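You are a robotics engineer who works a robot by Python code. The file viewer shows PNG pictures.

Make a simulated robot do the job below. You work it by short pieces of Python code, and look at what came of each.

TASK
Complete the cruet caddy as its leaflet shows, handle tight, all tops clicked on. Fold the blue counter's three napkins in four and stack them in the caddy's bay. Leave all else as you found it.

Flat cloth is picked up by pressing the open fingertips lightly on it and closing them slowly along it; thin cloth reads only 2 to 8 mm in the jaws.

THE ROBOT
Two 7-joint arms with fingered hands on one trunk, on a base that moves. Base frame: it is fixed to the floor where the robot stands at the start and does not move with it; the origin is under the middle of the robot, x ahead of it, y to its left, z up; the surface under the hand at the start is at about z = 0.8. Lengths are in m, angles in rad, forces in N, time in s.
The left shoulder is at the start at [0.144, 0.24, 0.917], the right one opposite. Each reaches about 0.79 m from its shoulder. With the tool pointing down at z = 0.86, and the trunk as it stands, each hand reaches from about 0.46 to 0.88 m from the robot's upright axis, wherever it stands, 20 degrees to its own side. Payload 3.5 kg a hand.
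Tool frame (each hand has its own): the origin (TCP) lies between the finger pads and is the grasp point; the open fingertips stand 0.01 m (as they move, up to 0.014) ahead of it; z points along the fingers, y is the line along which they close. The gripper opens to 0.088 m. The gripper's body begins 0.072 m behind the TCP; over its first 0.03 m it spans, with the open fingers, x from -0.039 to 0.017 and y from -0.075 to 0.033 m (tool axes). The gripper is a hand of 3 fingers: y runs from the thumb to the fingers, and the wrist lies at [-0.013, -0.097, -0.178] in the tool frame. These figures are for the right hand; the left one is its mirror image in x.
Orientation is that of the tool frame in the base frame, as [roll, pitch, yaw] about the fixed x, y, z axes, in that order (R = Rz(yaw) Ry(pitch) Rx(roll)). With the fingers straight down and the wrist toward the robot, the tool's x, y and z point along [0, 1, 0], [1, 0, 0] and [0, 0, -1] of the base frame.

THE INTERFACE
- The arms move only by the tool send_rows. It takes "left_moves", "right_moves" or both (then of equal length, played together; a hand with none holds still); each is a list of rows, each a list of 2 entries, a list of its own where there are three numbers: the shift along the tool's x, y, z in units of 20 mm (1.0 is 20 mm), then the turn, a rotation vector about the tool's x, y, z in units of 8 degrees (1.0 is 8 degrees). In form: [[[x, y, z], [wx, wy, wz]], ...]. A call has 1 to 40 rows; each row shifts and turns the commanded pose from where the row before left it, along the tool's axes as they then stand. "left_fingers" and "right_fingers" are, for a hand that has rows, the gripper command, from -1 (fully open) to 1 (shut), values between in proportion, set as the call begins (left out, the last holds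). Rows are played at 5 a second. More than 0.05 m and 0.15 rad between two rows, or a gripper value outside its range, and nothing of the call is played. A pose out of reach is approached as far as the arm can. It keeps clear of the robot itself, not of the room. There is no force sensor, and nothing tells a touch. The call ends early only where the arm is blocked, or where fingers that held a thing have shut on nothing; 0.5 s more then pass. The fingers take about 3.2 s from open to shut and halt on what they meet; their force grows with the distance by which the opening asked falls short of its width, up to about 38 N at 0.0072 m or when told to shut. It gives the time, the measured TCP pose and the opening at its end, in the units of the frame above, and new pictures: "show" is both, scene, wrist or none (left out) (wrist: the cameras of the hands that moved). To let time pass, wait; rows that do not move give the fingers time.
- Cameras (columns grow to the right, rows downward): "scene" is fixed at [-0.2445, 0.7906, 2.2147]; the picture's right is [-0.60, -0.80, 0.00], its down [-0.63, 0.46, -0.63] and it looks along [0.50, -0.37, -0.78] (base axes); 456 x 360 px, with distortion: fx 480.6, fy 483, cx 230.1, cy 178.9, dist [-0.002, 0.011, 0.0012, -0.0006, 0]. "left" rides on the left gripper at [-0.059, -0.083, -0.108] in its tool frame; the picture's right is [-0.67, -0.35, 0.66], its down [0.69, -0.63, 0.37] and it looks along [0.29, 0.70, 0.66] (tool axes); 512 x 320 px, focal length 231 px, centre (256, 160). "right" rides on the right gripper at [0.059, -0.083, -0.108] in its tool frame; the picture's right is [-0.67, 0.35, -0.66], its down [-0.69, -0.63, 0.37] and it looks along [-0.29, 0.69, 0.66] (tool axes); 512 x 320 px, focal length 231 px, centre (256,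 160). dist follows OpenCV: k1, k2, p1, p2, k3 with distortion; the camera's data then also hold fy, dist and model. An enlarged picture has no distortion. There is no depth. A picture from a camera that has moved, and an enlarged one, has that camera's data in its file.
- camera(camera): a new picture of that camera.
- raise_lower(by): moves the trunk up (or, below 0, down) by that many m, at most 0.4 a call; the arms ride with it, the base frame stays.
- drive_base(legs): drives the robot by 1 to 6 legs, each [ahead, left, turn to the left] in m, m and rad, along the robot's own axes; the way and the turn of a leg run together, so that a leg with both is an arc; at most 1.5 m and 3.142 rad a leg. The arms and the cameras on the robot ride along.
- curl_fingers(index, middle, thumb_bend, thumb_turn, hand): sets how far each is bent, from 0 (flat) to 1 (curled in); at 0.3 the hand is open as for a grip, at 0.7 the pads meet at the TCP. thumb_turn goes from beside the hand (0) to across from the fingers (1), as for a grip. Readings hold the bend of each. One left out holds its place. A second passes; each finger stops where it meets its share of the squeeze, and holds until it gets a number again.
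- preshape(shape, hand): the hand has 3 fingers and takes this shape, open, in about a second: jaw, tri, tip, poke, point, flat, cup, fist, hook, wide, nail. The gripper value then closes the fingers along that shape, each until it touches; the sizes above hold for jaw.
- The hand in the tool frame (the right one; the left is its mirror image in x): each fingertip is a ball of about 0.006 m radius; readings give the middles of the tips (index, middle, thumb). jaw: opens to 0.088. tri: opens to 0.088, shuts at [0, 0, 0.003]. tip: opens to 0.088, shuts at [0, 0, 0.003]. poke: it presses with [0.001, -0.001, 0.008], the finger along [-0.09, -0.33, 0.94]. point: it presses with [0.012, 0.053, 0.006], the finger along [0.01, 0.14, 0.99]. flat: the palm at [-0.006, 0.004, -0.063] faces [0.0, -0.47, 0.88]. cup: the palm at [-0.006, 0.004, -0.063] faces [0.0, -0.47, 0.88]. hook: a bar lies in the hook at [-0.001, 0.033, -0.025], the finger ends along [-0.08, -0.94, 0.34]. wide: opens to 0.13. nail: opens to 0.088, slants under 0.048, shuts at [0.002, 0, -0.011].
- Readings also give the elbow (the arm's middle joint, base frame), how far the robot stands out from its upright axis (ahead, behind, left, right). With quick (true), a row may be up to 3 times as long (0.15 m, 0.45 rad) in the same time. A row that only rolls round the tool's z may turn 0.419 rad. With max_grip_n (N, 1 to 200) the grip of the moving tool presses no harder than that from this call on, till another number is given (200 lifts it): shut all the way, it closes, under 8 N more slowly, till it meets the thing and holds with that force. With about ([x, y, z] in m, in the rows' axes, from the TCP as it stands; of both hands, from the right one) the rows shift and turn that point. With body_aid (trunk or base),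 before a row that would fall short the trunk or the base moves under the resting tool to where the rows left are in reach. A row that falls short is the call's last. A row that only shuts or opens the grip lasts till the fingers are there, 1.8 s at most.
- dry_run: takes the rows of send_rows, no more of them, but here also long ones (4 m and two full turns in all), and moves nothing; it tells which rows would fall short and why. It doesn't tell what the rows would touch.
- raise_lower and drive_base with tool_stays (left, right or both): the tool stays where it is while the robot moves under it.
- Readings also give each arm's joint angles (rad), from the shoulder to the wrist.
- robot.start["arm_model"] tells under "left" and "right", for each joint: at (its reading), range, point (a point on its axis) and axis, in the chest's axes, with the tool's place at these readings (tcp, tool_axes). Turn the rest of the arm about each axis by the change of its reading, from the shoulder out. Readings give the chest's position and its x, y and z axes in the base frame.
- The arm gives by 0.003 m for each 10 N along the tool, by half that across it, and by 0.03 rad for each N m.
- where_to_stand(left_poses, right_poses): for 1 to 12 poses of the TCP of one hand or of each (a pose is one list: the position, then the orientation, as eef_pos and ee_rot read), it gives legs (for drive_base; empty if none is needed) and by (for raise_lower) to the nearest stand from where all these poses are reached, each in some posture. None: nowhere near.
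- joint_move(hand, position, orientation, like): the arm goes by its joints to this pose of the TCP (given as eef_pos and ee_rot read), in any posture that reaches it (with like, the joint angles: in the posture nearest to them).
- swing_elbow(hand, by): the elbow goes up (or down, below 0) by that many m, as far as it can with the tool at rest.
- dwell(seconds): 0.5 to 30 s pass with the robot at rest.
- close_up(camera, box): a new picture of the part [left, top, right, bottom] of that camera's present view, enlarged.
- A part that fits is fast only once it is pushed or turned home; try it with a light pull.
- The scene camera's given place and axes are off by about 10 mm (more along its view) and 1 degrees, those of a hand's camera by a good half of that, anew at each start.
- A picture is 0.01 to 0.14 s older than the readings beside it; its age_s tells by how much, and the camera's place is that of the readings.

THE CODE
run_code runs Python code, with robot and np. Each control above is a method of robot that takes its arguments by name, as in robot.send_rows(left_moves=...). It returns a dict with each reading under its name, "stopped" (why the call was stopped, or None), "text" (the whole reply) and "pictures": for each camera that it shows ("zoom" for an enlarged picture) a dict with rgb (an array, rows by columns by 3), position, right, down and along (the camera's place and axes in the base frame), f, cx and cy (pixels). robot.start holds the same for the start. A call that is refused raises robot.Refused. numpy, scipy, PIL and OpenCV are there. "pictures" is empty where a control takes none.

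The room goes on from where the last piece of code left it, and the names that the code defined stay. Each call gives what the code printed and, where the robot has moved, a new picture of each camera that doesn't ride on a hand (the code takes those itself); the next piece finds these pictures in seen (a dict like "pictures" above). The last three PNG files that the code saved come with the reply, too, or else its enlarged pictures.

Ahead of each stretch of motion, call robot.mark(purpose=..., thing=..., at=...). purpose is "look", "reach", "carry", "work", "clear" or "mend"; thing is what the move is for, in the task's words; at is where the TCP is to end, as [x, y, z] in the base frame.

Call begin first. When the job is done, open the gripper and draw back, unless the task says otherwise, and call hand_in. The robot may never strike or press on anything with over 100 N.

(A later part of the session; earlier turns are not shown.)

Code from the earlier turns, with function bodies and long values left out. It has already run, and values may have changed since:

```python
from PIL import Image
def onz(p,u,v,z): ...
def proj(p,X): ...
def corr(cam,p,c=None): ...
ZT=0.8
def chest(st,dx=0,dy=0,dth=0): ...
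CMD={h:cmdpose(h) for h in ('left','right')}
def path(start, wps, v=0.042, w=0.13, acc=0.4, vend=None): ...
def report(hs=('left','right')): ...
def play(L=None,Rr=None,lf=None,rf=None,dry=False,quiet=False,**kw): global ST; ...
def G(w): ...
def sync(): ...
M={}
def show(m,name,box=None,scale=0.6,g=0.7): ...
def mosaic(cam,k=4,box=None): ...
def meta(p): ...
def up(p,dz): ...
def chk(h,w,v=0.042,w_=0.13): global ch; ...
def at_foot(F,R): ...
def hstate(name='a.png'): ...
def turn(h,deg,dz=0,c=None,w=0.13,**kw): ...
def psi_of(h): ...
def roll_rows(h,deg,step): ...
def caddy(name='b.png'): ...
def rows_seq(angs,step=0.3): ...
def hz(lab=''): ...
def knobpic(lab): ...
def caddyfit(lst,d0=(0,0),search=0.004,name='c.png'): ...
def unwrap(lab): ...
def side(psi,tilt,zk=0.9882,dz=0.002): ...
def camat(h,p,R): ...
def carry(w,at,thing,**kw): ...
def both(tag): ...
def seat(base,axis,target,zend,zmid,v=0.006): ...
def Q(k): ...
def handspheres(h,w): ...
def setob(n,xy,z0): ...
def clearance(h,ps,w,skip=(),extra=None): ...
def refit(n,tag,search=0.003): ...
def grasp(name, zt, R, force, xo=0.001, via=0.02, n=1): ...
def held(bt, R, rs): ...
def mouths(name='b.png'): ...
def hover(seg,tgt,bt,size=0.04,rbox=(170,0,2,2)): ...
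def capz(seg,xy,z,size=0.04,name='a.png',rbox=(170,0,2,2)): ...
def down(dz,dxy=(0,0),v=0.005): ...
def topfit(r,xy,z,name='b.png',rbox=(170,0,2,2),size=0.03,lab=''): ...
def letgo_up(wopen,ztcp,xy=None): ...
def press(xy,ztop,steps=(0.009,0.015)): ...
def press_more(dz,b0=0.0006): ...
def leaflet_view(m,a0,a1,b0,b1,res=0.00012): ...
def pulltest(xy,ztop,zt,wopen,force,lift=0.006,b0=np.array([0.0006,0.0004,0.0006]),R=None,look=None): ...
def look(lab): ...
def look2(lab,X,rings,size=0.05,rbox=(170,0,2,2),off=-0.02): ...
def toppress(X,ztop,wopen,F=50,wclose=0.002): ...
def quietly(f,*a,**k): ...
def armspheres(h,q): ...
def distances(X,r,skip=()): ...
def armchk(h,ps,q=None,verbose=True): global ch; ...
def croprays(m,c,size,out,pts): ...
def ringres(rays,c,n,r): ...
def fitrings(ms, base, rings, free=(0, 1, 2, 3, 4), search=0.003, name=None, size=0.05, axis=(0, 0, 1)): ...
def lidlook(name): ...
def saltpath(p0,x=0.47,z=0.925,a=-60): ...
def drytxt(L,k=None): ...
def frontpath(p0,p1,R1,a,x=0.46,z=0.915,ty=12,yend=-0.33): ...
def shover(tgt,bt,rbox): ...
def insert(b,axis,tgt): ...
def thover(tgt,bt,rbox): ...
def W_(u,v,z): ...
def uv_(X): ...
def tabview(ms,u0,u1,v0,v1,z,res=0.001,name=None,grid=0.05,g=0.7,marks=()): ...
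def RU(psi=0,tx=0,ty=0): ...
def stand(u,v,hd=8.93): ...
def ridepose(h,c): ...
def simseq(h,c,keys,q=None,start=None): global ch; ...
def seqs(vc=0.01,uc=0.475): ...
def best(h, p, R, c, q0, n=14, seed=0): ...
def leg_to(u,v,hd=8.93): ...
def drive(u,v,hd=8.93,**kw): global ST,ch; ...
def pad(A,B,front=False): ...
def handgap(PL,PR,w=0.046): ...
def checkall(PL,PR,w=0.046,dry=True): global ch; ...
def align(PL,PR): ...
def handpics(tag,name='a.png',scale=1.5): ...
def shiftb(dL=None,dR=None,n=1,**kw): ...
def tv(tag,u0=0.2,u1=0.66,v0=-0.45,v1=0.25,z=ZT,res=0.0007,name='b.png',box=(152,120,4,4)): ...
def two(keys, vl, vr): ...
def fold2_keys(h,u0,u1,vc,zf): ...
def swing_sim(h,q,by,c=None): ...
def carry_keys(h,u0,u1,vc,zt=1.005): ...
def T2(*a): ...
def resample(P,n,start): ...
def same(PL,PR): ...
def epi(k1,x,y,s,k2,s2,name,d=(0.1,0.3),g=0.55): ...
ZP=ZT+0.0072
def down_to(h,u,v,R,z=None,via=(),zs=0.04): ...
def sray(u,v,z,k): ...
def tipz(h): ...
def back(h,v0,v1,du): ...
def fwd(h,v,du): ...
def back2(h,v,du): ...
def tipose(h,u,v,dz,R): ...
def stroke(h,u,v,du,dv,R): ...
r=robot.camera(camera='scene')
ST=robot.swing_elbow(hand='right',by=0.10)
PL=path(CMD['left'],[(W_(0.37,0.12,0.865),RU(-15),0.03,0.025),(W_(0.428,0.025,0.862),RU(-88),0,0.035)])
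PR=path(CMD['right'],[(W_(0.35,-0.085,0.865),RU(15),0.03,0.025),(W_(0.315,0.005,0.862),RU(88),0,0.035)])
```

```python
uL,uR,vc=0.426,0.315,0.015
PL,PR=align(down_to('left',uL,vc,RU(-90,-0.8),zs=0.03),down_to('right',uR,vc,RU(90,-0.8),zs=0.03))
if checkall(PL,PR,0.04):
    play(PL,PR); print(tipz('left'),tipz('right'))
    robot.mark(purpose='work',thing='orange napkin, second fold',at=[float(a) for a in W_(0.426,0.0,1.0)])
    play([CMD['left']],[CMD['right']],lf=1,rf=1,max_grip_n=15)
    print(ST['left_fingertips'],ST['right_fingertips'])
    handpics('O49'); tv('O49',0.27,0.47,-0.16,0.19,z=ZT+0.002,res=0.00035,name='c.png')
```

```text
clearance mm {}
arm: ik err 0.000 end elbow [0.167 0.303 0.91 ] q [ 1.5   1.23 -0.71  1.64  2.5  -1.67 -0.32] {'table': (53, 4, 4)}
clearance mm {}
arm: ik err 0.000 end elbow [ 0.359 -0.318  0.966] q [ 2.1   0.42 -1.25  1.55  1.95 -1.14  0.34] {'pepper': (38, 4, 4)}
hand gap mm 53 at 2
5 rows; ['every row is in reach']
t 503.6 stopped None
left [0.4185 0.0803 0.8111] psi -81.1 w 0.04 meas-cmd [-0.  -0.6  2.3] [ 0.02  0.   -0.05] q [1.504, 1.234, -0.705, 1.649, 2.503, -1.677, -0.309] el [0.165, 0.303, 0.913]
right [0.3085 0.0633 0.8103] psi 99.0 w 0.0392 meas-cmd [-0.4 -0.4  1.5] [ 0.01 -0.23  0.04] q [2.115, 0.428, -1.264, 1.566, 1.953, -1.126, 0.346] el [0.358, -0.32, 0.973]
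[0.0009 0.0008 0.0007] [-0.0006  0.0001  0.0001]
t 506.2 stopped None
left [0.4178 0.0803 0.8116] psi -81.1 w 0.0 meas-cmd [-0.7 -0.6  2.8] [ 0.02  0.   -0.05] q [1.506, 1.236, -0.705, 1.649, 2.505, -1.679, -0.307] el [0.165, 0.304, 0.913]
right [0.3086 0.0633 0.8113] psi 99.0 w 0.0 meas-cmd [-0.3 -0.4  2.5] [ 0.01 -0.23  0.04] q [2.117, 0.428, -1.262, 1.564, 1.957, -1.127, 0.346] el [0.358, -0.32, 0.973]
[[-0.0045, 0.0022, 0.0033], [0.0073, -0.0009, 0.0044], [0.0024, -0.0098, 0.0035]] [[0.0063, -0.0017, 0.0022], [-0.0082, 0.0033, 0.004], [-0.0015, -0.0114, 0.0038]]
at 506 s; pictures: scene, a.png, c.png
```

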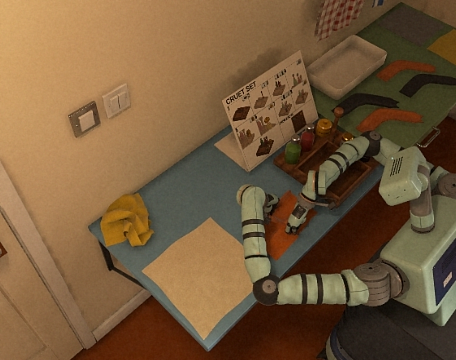

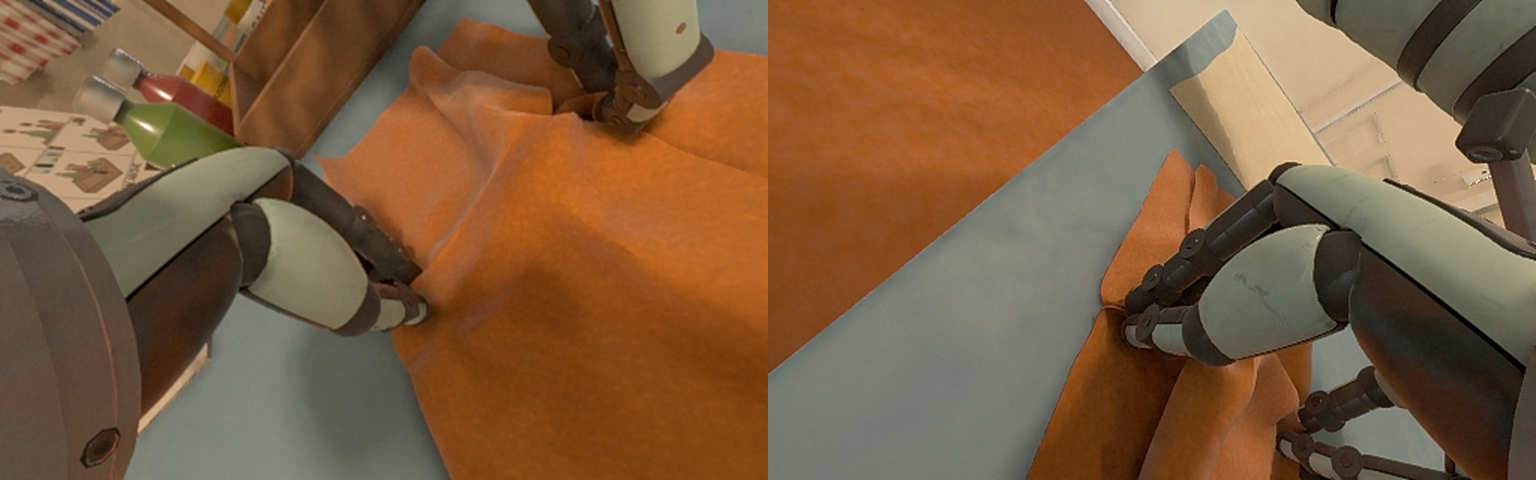

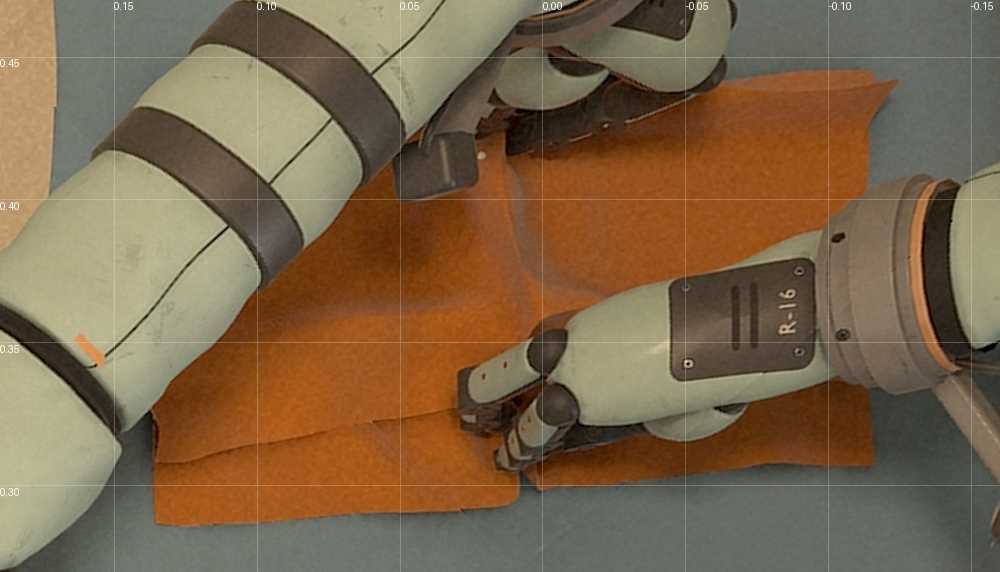

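```python
robot.mark(purpose='carry',thing='orange napkin into the bay',at=[float(a) for a in W_(0.428,-0.33,0.84)])
keys=[(0.315,0.015,0.86,0.03,0.018),(0.316,-0.01,0.975,0.04,0.026),(0.317,-0.09,1.005,0,0.026)]
PR=path(CMD['right'],[(W_(u,v,z),RU(90),b,s) for u,v,z,b,s in keys])
PL=[(p+W_(0.111,0,0),RU(-90)) for p,R in PR]
if checkall(PL,PR,0.0):
    play(PL,PR)
    handpics('O50'); M['O50']=mosaic('scene',6,(230,110,2,2)); show(M['O50'],'b.png',scale=1)
```

```text
clearance mm {}
arm: ik err 0.000 end elbow [0.237 0.212 1.024] q [ 2.13  0.98 -0.87  1.3   2.72 -1.98  0.09] {'table': (60, 0, 4)}
clearance mm {}
arm: ik err 0.000 end elbow [ 0.342 -0.398  1.071] q [ 2.36  0.73 -1.07  1.54  2.5  -1.53  0.35] {'pepper': (47, 0, 4)}
hand gap mm 53 at 6
12 rows; ['every row is in reach']
t 509.2 stopped None
left [ 0.4368 -0.0228  1.0049] psi -81.1 w 0.0 meas-cmd [ 0.  -0.3 -0.1] [-0.22  0.08 -0.05] q [2.135, 0.983, -0.86, 1.321, 2.728, -1.979, 0.112] el [0.236, 0.214, 1.025]
right [ 0.3276 -0.0402  1.0051] psi 99.0 w 0.0 meas-cmd [ 0.5 -0.5  0.1] [-0.09 -0.01  0.04] q [2.379, 0.747, -1.072, 1.557, 2.513, -1.532, 0.36] el [0.34, -0.4, 1.075]
at 510 s; pictures: scene, a.png, b.png
```

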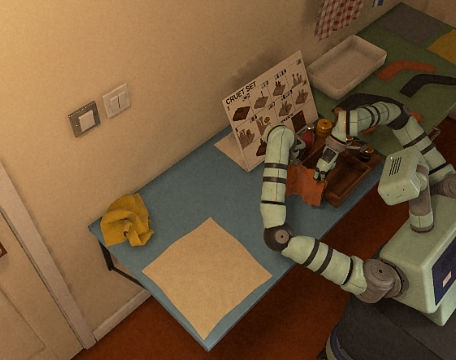

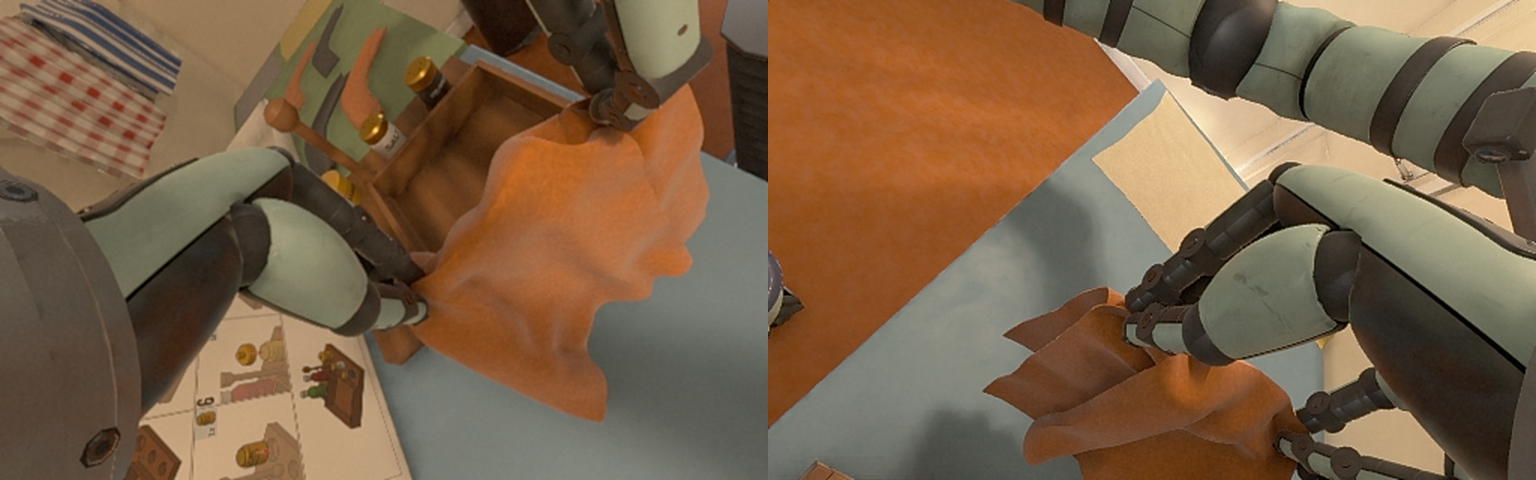

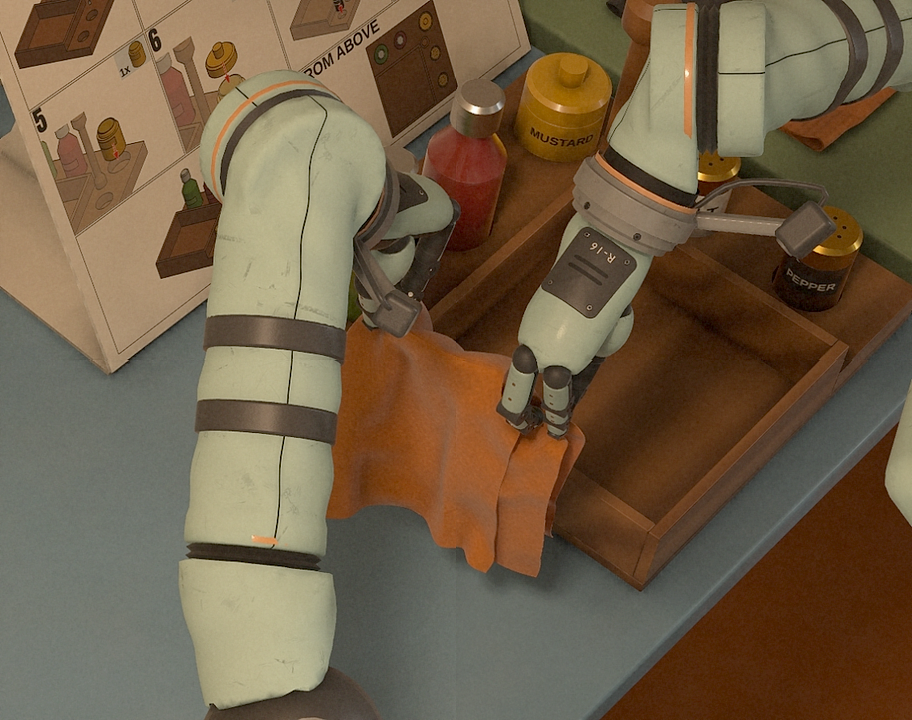

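```python
T2(('O50',537,577,1),('O50r',1002-768,335,1.5))
T2(('O50',552,536,1),('O50r',982-768,392,1.5))
T2(('O50',487,573,1),('O50l',690,268,1.5))
T2(('O50',537,577,1),('O50l',706,212,1.5))
T2(('O50',440,545,1),('O50l',650,297,1.5))
for k,x,y,s in [('O50l',603,420,1.5),('O50r',1032-768,460,1.5)]:
    for zz in (0.87,0.885): print(k,uv_(onz(corr(M[k]['cam'],meta(M[k])),x/s,y/s,zz)).round(3))
print(uv_(CMD['left'][0]),uv_(CMD['right'][0]))
```

```text
[ 0.297 -0.089  0.881] [0.0002 0.0002]
[ 0.309 -0.121  0.877] [0. 0.]
[ 0.324 -0.072  0.872] [0.0054 0.0054]
[ 0.298 -0.087  0.879] [0.0035 0.0035]
[ 0.351 -0.067  0.879] [0.0022 0.0022]
O50l [ 0.418 -0.03   0.87 ]
O50l [ 0.415 -0.028  0.885]
O50r [ 0.361 -0.134  0.87 ]
O50r [ 0.355 -0.136  0.885]
[ 0.428 -0.09   1.005] [ 0.317 -0.09   1.005]
at 510 s; pictures: none, as the robot has not moved
```

```python
WALLS={'wl':((0.270,0.475),(-0.186,-0.179)),'wr':((0.270,0.475),(-0.382,-0.375)),'wf':((0.270,0.277),(-0.382,-0.179)),'wb':((0.468,0.475),(-0.382,-0.179))}
def wallgap(h,P,w):
    s=handspheres(h,w); out={}
    for i,(p,R) in enumerate(P):
        X=uv_(p+s[:,:3]@R.T)
        for n,((a,b),(c,d)) in WALLS.items():
            g=np.sqrt(np.maximum(np.maximum(a-X[:,0],X[:,0]-b),0)**2+np.maximum(np.maximum(c-X[:,1],X[:,1]-d),0)**2+np.maximum(X[:,2]-0.855,0)**2)-s[:,3]
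            if n not in out or g.min()<out[n][0]: out[n]=(g.min(),i,int(g.argmin()))
    print(h,'walls',{n:(round(v[0]*1000),v[1],v[2]) for n,v in out.items()}); return min(v[0] for v in out.values())
def baylay(uR,du,ze,ve=-0.327,tl=6):
    keys=[(uR,-0.16,0.96,0.04,0.024,0),(uR,-0.225,0.905,0.03,0.02,0.3),(uR,-0.285,ze+0.024,0.02,0.016,0.8),(uR,ve,ze,0,0.012,1)]
    PR=path(CMD['right'],[(W_(u,v,z),RU(90,-0*f),b,s) for u,v,z,b,s,f in keys]); n=len(PR)
    PL=[(p+W_(du,0,0),RU(-90,-0.0*(i+1)/n)) for i,(p,R) in enumerate(PR)]
    return PL,PR
PL,PR=baylay(0.32,0.111,0.835)
checkall(PL,PR,0.0); wallgap('left',PL,0.0); wallgap('right',PR,0.0); wallgap('left',PL[-1:],0.028); wallgap('right',PR[-1:],0.028)
```

```text
clearance mm {'handle': (26, 17, 7), 'green': (27, 17, 16), 'red': (32, 17, 15)}
arm: ik err 0.000 end elbow [0.3   0.058 0.938] q [ 2.    0.38 -0.98  1.13  2.11 -1.49  0.01] {'green': (51, 17, 12)}
clearance mm {'pepper': (28, 17, 13)}
arm: ik err 0.000 end elbow [ 0.277 -0.626  0.969] q [ 1.68  1.47 -0.91  2.12  2.48 -1.34 -0.16] {}
hand gap mm 53 at 0
18 rows; ['every row is in reach']
left walls {'wl': (51, 8, 10), 'wr': (8, 17, 2), 'wf': (110, 17, 18), 'wb': (17, 17, 7)}
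right walls {'wl': (51, 8, 5), 'wr': (14, 17, 12), 'wf': (28, 17, 2), 'wb': (125, 17, 15)}
left walls {'wl': (85, 0, 18), 'wr': (4, 0, 2), 'wf': (110, 0, 18), 'wb': (17, 0, 7)}
right walls {'wl': (93, 0, 7), 'wr': (11, 0, 12), 'wf': (28, 0, 2), 'wb': (125, 0, 15)}
at 510 s; pictures: scene
```

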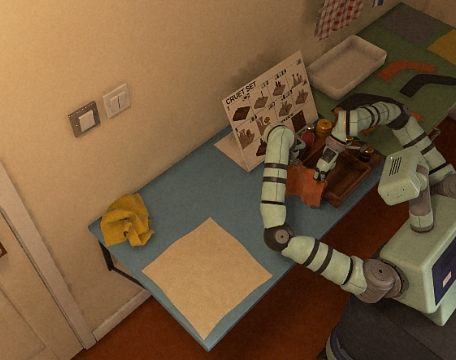

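```python
play(PL,PR)
handpics('O51'); M['O51']=mosaic('scene',6,(250,110,2,2)); show(M['O51'],'b.png',scale=1)
```

```text
t 515.2 stopped None
left [ 0.4764 -0.2564  0.8345] psi -81.1 w 0.0 meas-cmd [-0.1 -0.3 -0.5] [-0.11  0.1  -0.05] q [1.998, 0.386, -0.986, 1.154, 2.108, -1.484, 0.019] el [0.298, 0.061, 0.942]
right [ 0.3673 -0.2741  0.8349] psi 99.0 w 0.0 meas-cmd [ 0.4 -0.7 -0.1] [0.02 0.   0.04] q [1.651, 1.473, -0.874, 2.133, 2.475, -1.351, -0.141] el [0.274, -0.626, 0.969]
at 515 s; pictures: scene, a.png, b.png
```

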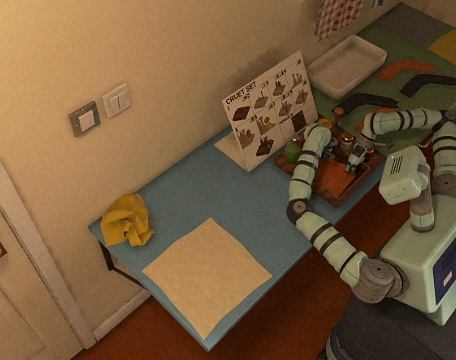

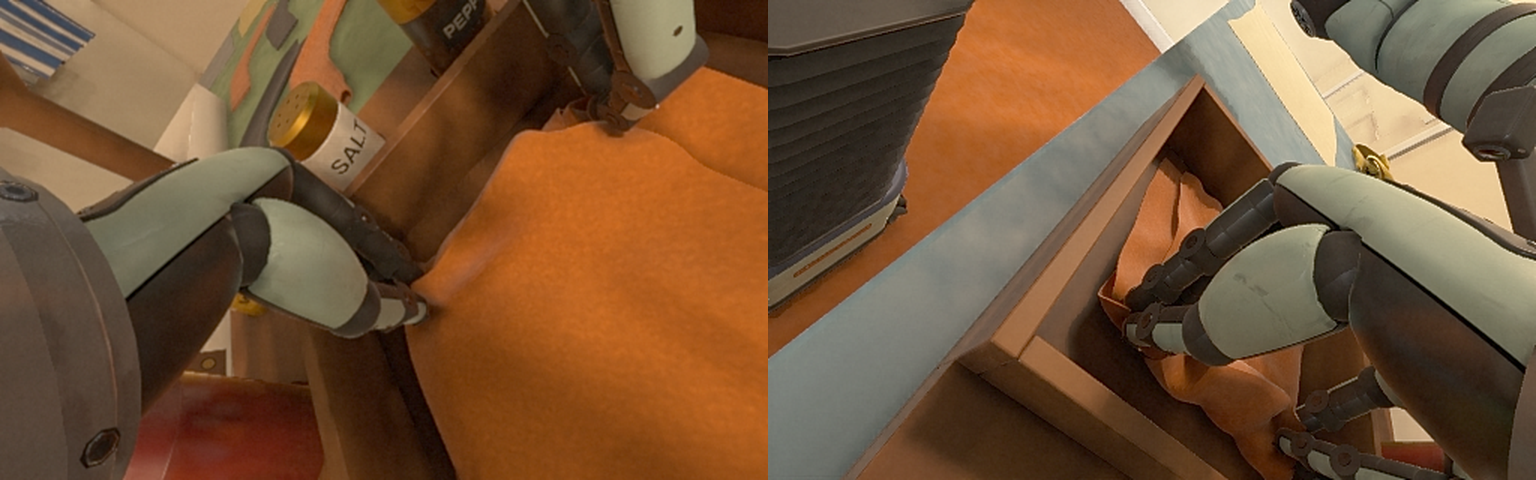

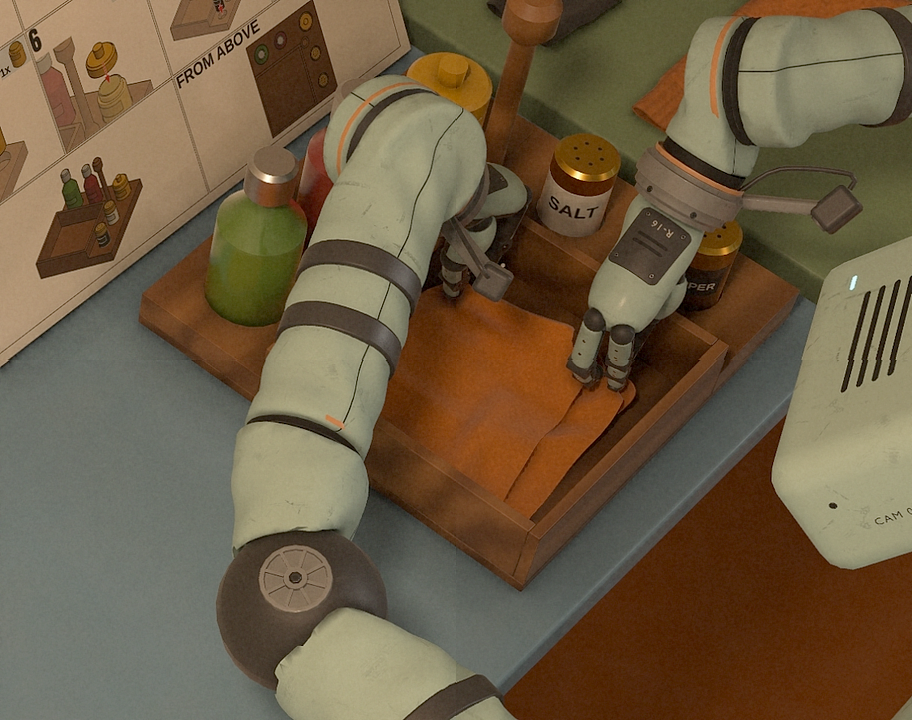

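```python
M['O52r']=mosaic('right',4,(160,60,2,3)); show(M['O52r'],'a.png',scale=1,g=0.5)
tabview([M['O52r']],0.26,0.40,-0.39,-0.17,0.813,0.00025,'b.png',grid=0.02,g=0.5)
tabview([M['O51']],0.26,0.49,-0.39,-0.17,0.815,0.0003,'c.png',grid=0.02,g=0.6)
```

```text
at 515 s; pictures: a.png, b.png, c.png
```

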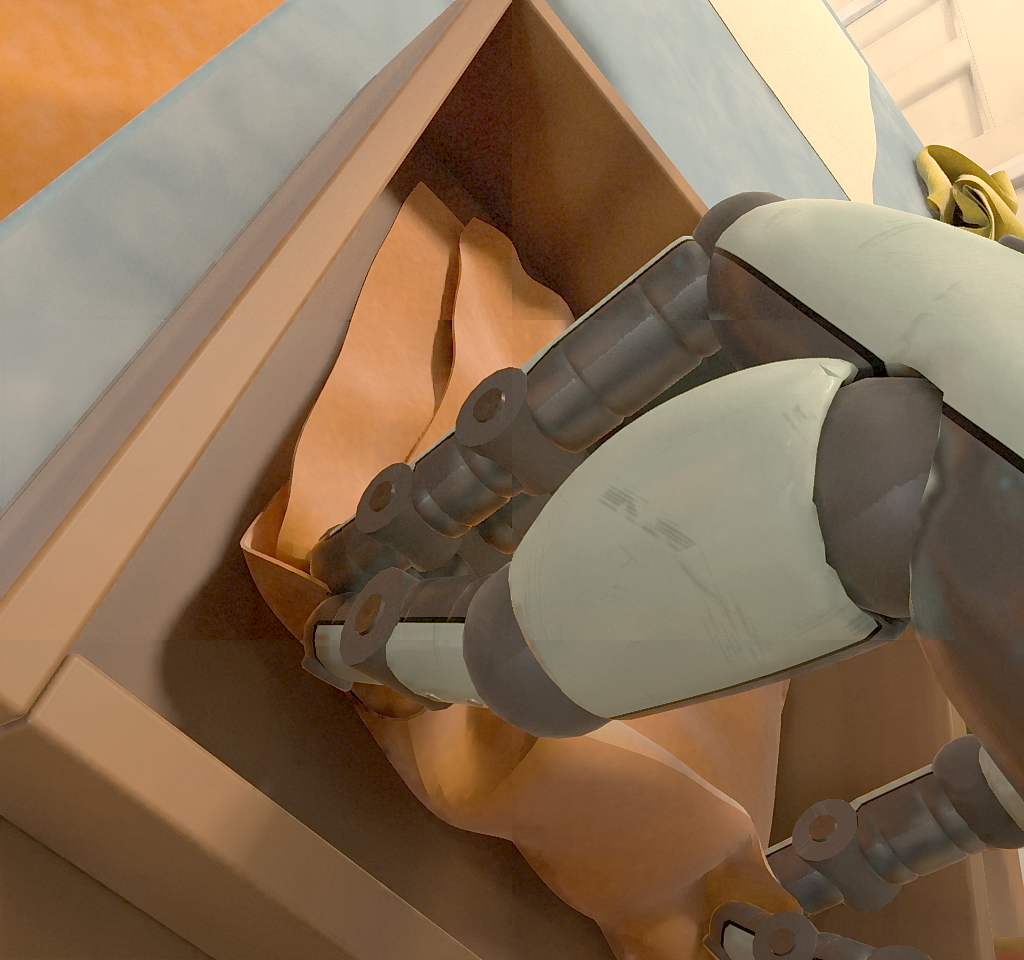

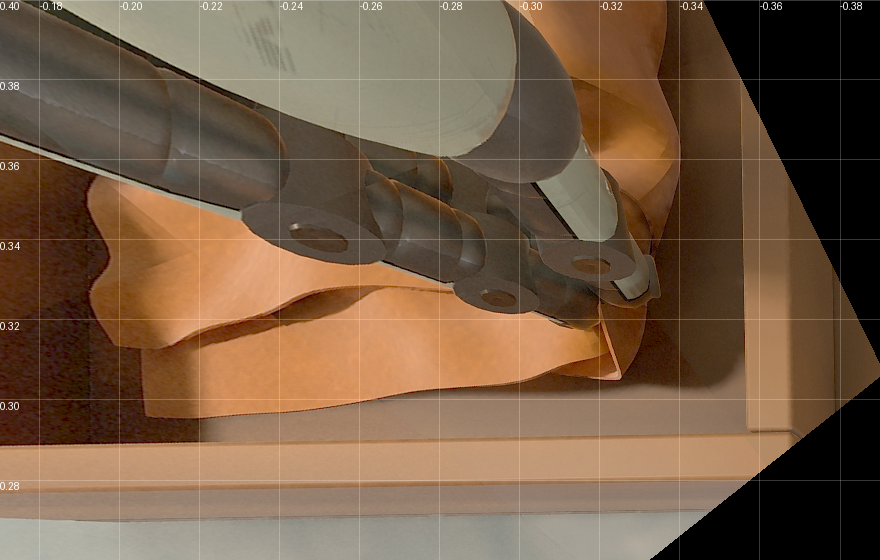

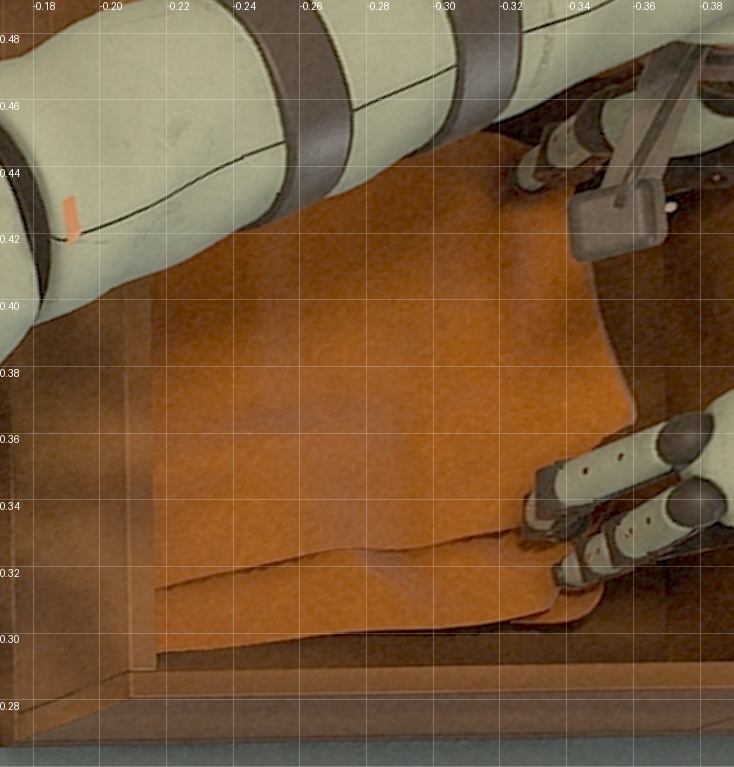

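```python
robot.mark(purpose='clear',thing='orange napkin',at=[float(a) for a in W_(0.43,-0.28,0.92)])
play([CMD['left']],[CMD['right']],lf=G(0.026),rf=G(0.026),quiet=True); print(ST['left_grip_width'],ST['right_grip_width'])
PL=path(CMD['left'],[(W_(0.431,-0.326,0.885),RU(-90),0.03,0.02),(W_(0.425,-0.24,0.93),RU(-78),0,0.035)])
PR=path(CMD['right'],[(W_(0.32,-0.326,0.885),RU(90),0.03,0.02),(W_(0.335,-0.31,0.93),RU(72),0,0.03)])
if checkall(PL,PR,0.028):
    play(PL,PR)
    M['O53l']=mosaic('left',4); M['O53r']=mosaic('right',4)
    tabview([M['O53l']],0.26,0.49,-0.39,-0.17,0.815,0.0003,'a.png',grid=0.02,g=0.55); tabview([M['O53r']],0.26,0.49,-0.39,-0.17,0.815,0.0003,'b.png',grid=0.02,g=0.55)
    M['O53']=mosaic('scene',6,(250,110,2,2)); show(M['O53'],'c.png',scale=1)
```

```text
0.0275 0.0246
clearance mm {'handle': (25, 0, 7), 'green': (32, 0, 16), 'salt': (33, 0, 2), 'red': (33, 0, 15)}
arm: ik err 0.000 end elbow [0.28  0.139 0.996] q [ 2.09  0.7  -0.96  1.41  2.23 -1.58  0.33] {'green': (57, 0, 12)}
clearance mm {'pepper': (34, 0, 12)}
arm: ik err 0.000 end elbow [ 0.286 -0.607  1.011] q [ 1.96  1.44 -0.92  2.05  2.47 -1.46  0.33] {}
hand gap mm 45 at 6
7 rows; ['every row is in reach']
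t 518.3 stopped None
left [ 0.457  -0.1711  0.9296] psi -69.3 w 0.0273 meas-cmd [-0.1  0.  -0.4] [ 0.15  0.18 -0.25] q [2.112, 0.702, -0.981, 1.415, 2.241, -1.569, 0.332] el [0.278, 0.141, 1.001]
right [ 0.3797 -0.2543  0.9291] psi 81.0 w 0.0246 meas-cmd [ 0.6 -0.1 -0.9] [ 0.19 -0.15  0.1 ] q [1.974, 1.456, -0.925, 2.061, 2.471, -1.445, 0.328] el [0.28, -0.608, 1.015]
at 518 s; pictures: scene, a.png, b.png, c.png
```

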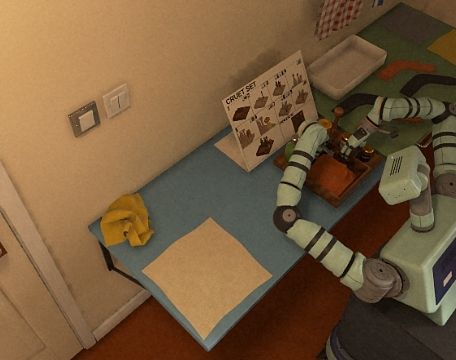

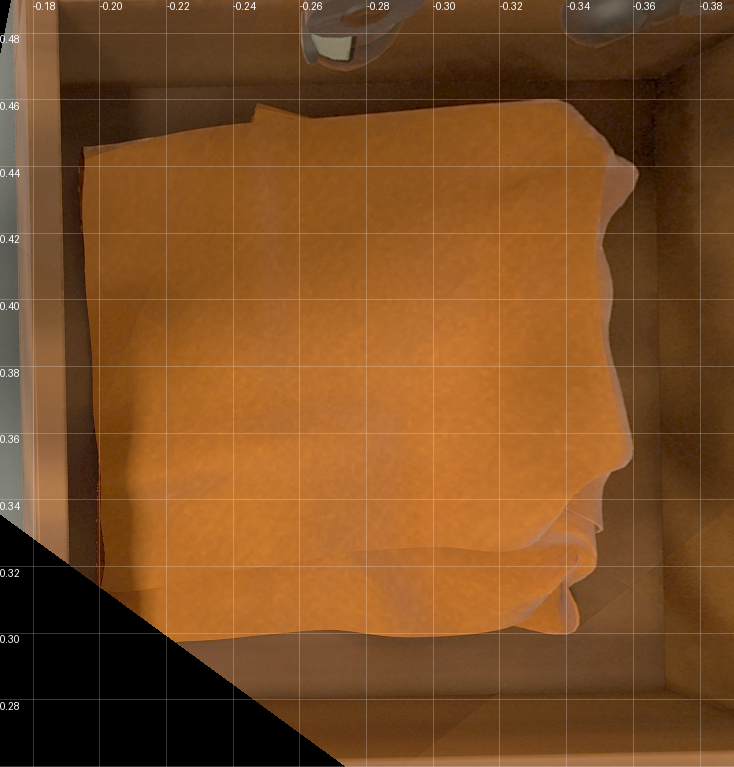

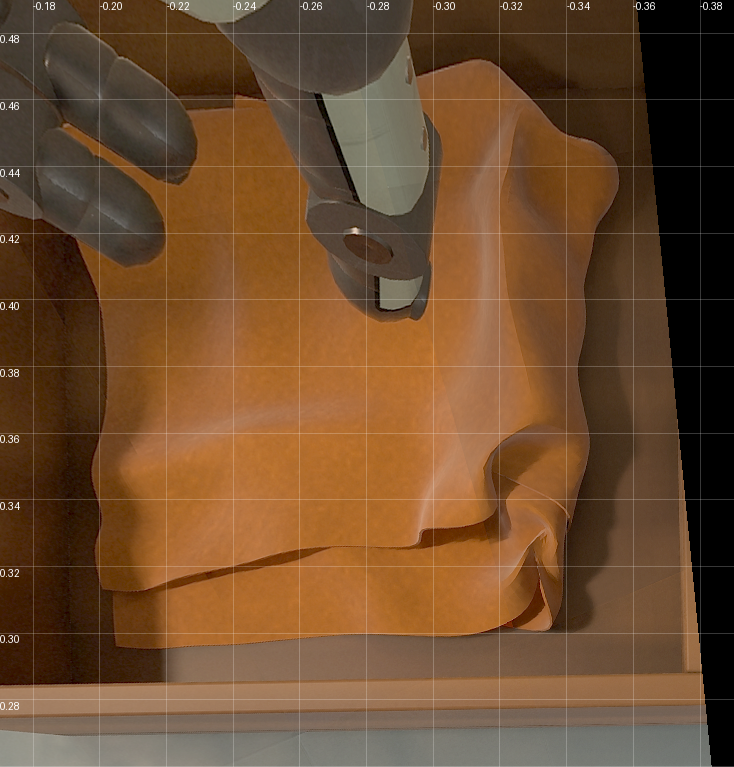

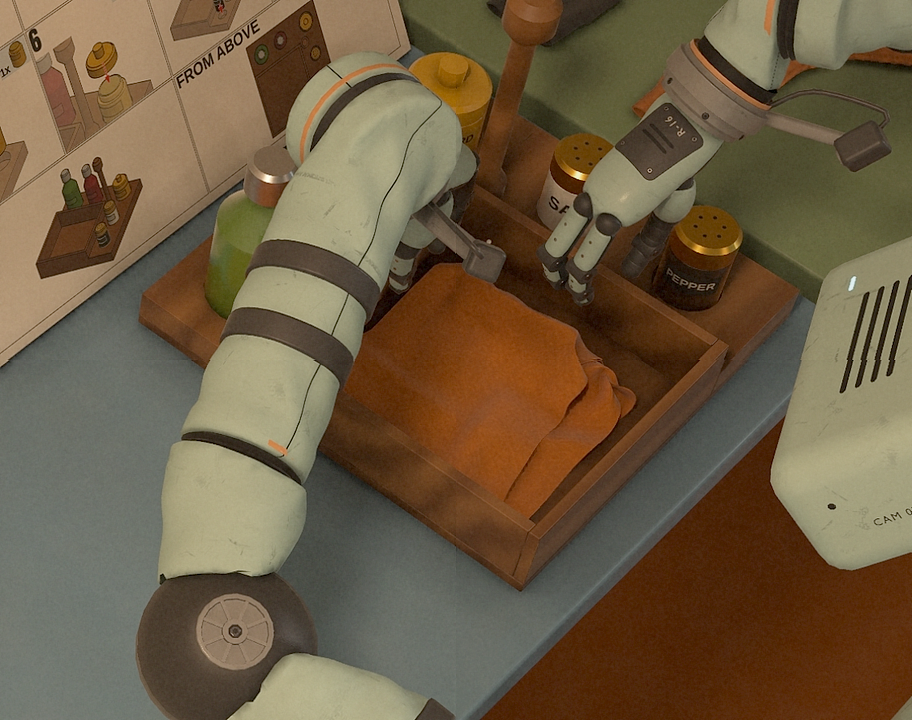

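```python
def boxof(k,X,half):
    q=corr(M[k]['cam'],meta(M[k])); c=proj(q,X); return (int(c[0]-half[0]),int(c[1]-half[1]),int(c[0]+half[0]),int(c[1]+half[1]))
b=boxof('O53r',W_(0.36,-0.32,0.83),(480,330)); print(b); show(M['O53r'],'a.png',box=(max(0,b[0]),max(0,b[1]),b[2],min(1280,b[3])),scale=1.1,g=0.55)
for z,n in ((0.83,'b.png'),(0.84,'c.png')):
    A=tabview([M['O53l']],0.28,0.48,-0.38,-0.28,z,0.0003,None,grid=0.02,g=0.55); B=tabview([M['O53r']],0.28,0.48,-0.38,-0.28,z,0.0003,None,grid=0.02,g=0.55); C=tabview([M['O53']],0.28,0.48,-0.38,-0.28,z,0.0003,None,grid=0.02,g=0.55)
    Image.fromarray(np.concatenate([np.array(A),np.array(B),np.array(C)],1)).save(n)
```

```text
(333, 674, 1293, 1334)
at 518 s; pictures: a.png, b.png, c.png
```

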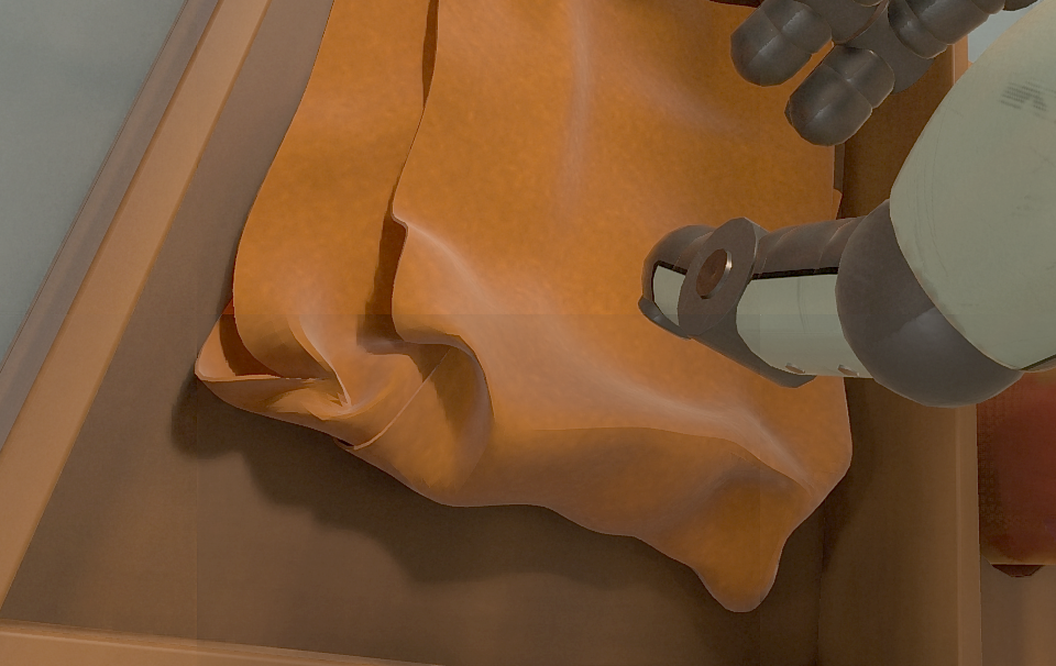

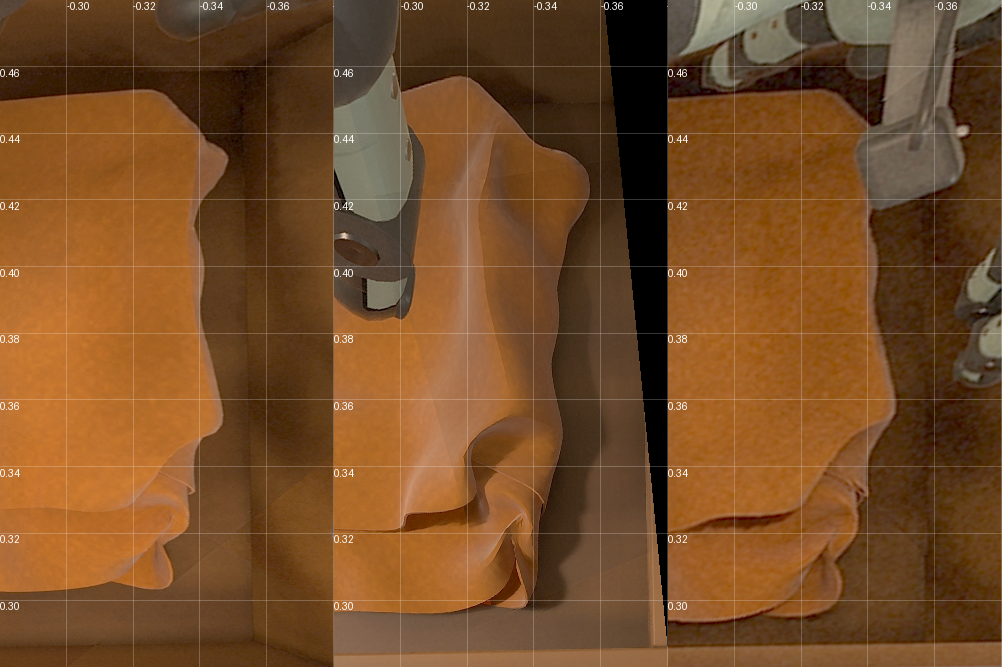

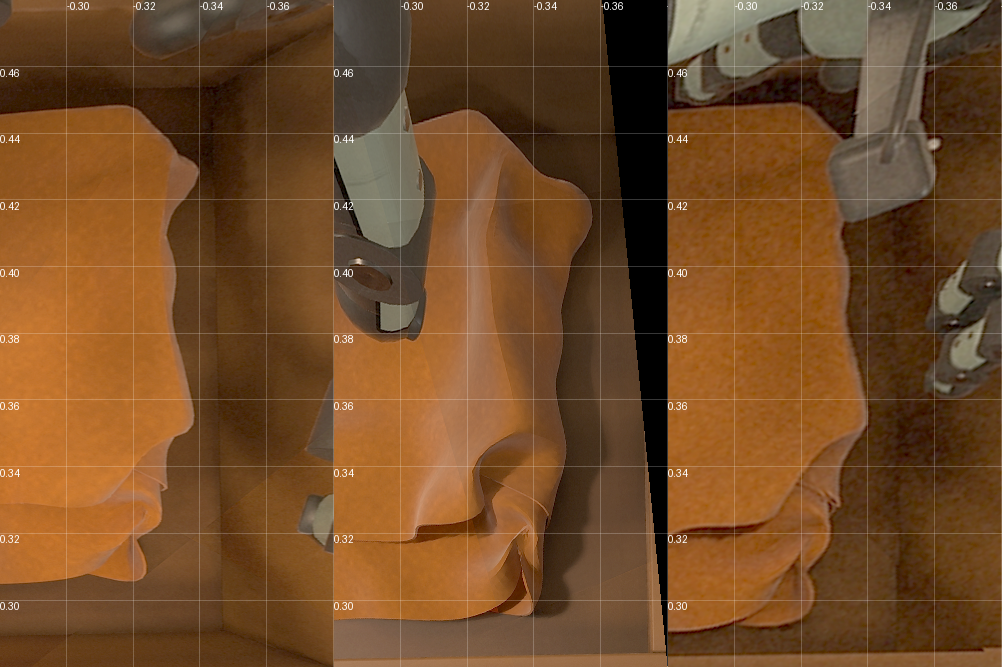

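```python
robot.mark(purpose='mend',thing='orange napkin, bottom half lay short',at=[float(a) for a in W_(0.431,-0.326,0.832)])
PL=path(CMD['left'],[(W_(0.431,-0.326,0.885),RU(-90),0.03,0.035),(W_(0.431,-0.326,0.832),RU(-90),0,0.015)])
PR=path(CMD['right'],[(W_(0.318,-0.329,0.885),RU(90),0.03,0.03),(W_(0.318,-0.329,0.8245),RU(90),0,0.015)])
wallgap('left',PL,0.026); wallgap('right',PR,0.026)
if checkall(PL,PR,0.028):
    play(PL,PR); handpics('O54','a.png')
    play([CMD['left']],[CMD['right']],lf=1,rf=1,max_grip_n=15); print(ST['left_fingertips'],ST['right_fingertips'])
    handpics('O55','b.png')
```

```text
left walls {'wl': (74, 0, 10), 'wr': (3, 6, 2), 'wf': (108, 6, 18), 'wb': (16, 6, 7)}
right walls {'wl': (95, 7, 7), 'wr': (1, 7, 12), 'wf': (24, 7, 2), 'wb': (121, 7, 15)}
clearance mm {'handle': (21, 6, 7), 'green': (25, 6, 16), 'red': (33, 6, 15), 'salt': (33, 5, 2)}
arm: ik err 0.000 end elbow [0.3  0.06 0.94] q [ 1.99  0.39 -1.    1.14  2.11 -1.47 -0.  ] {'green': (49, 6, 12)}
clearance mm {'pepper': (23, 7, 13)}
arm: ik err 0.000 end elbow [ 0.276 -0.629  0.964] q [ 1.63  1.47 -0.9   2.14  2.45 -1.32 -0.17] {'pepper': (67, 7, 12)}
hand gap mm 47 at 0
8 rows; ['every row is in reach']
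t 520.2 stopped None
left [ 0.4766 -0.2552  0.8323] psi -81.1 w 0.0273 meas-cmd [ 0.2 -0.   0.3] [-0.33  0.06 -0.05] q [1.991, 0.389, -0.988, 1.161, 2.105, -1.477, 0.016] el [0.298, 0.063, 0.94]
right [ 0.3649 -0.276   0.824 ] psi 99.0 w 0.0246 meas-cmd [-0.3 -0.3 -0.5] [0.07 0.13 0.1 ] q [1.62, 1.482, -0.876, 2.152, 2.45, -1.321, -0.161] el [0.271, -0.63, 0.966]
t 522.5 stopped None
left [ 0.4766 -0.2554  0.8319] psi -81.1 w 0.0 meas-cmd [ 0.2 -0.2 -0.1] [-0.22  0.08 -0.05] q [1.991, 0.389, -0.988, 1.159, 2.105, -1.477, 0.016] el [0.298, 0.062, 0.94]
right [ 0.3649 -0.2761  0.8247] psi 99.0 w 0.0 meas-cmd [-0.3 -0.4  0.2] [0.07 0.13 0.1 ] q [1.621, 1.482, -0.876, 2.15, 2.452, -1.321, -0.159] el [0.271, -0.629, 0.966]
[[-0.0066, 0.0027, 0.0036], [0.0108, 0.0004, 0.004], [-0.0015, -0.0084, 0.0035]] [[0.0056, 0.0009, 0.0037], [-0.0122, 0.004, 0.0048], [-0.0009, 0.0011, 0.003]]
at 523 s; pictures: scene, a.png, b.png
```

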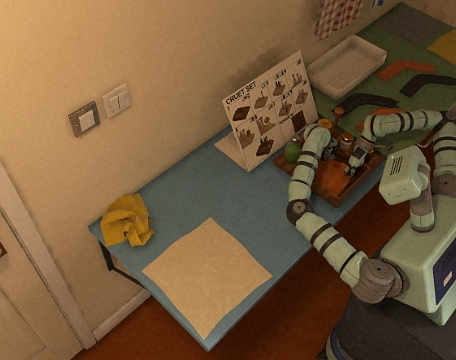

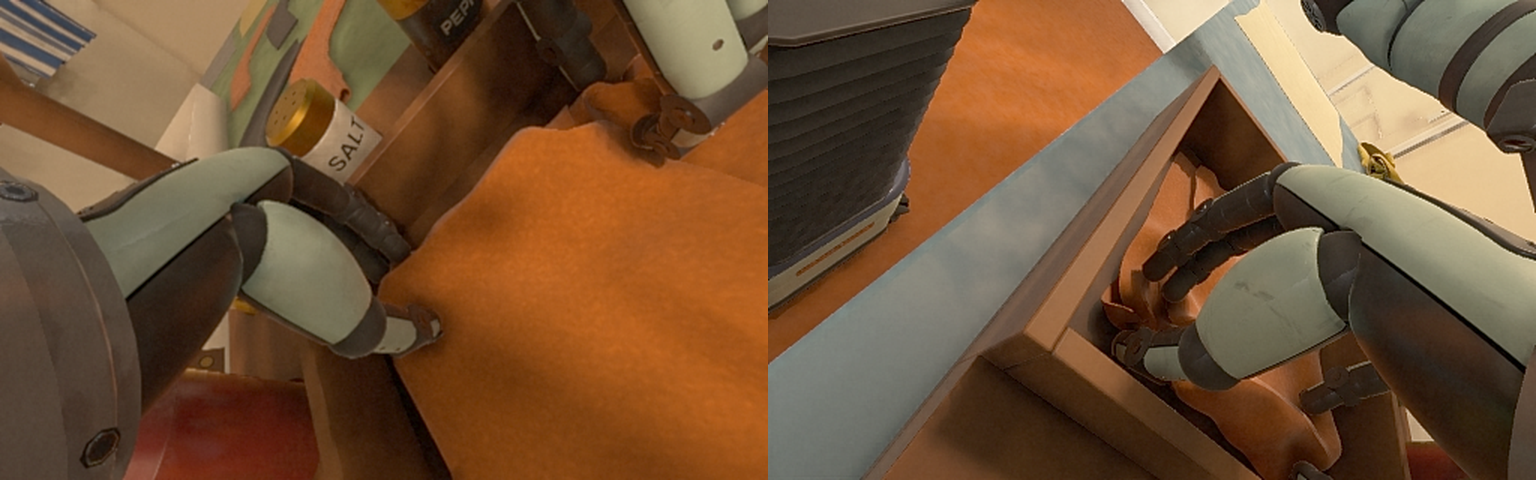

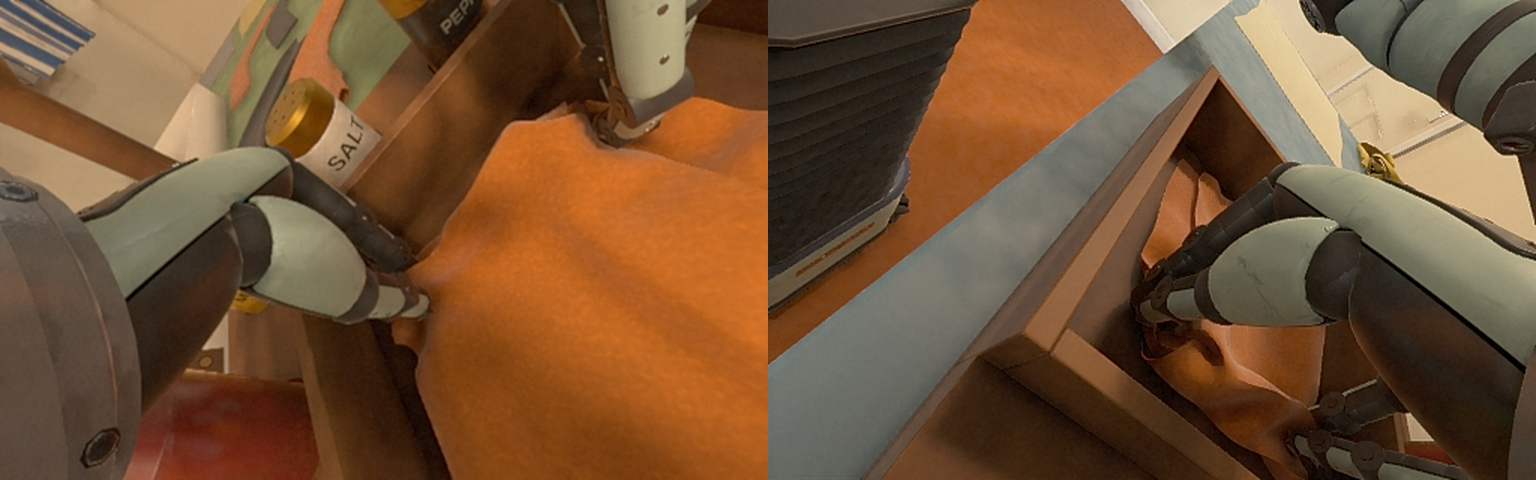

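```python
PL=path(CMD['left'],[(W_(0.431,-0.312,0.872),RU(-90),0,0.016)]); PR=path(CMD['right'],[(W_(0.319,-0.313,0.87),RU(90),0,0.016)])
play(PL,PR); print(ST['left_fingertips'],ST['right_fingertips'])
handpics('O56','a.png'); M['O56r']=mosaic('right',4,(160,120,2,2)); show(M['O56r'],'b.png',scale=1,g=0.5)
```

```text
t 523.9 stopped None
left [ 0.4743 -0.241   0.8719] psi -81.1 w 0.0 meas-cmd [ 0.1  0.3 -0.1] [-0.33  0.06 -0.05] q [2.053, 0.435, -0.96, 1.166, 2.185, -1.553, 0.056] el [0.297, 0.071, 0.962]
right [ 0.3639 -0.2595  0.8702] psi 99.0 w 0.0 meas-cmd [0.2 0.2 0.2] [0.02 0.   0.1 ] q [1.794, 1.443, -0.908, 2.1, 2.541, -1.407, -0.056] el [0.284, -0.614, 0.985]
[[-0.0066, 0.0027, 0.0036], [0.0108, 0.0004, 0.004], [-0.0015, -0.0084, 0.0035]] [[0.0047, 0.0015, 0.003], [-0.0119, 0.0053, 0.005], [-0.0021, 0.0019, 0.0019]]
at 524 s; pictures: scene, a.png, b.png
```

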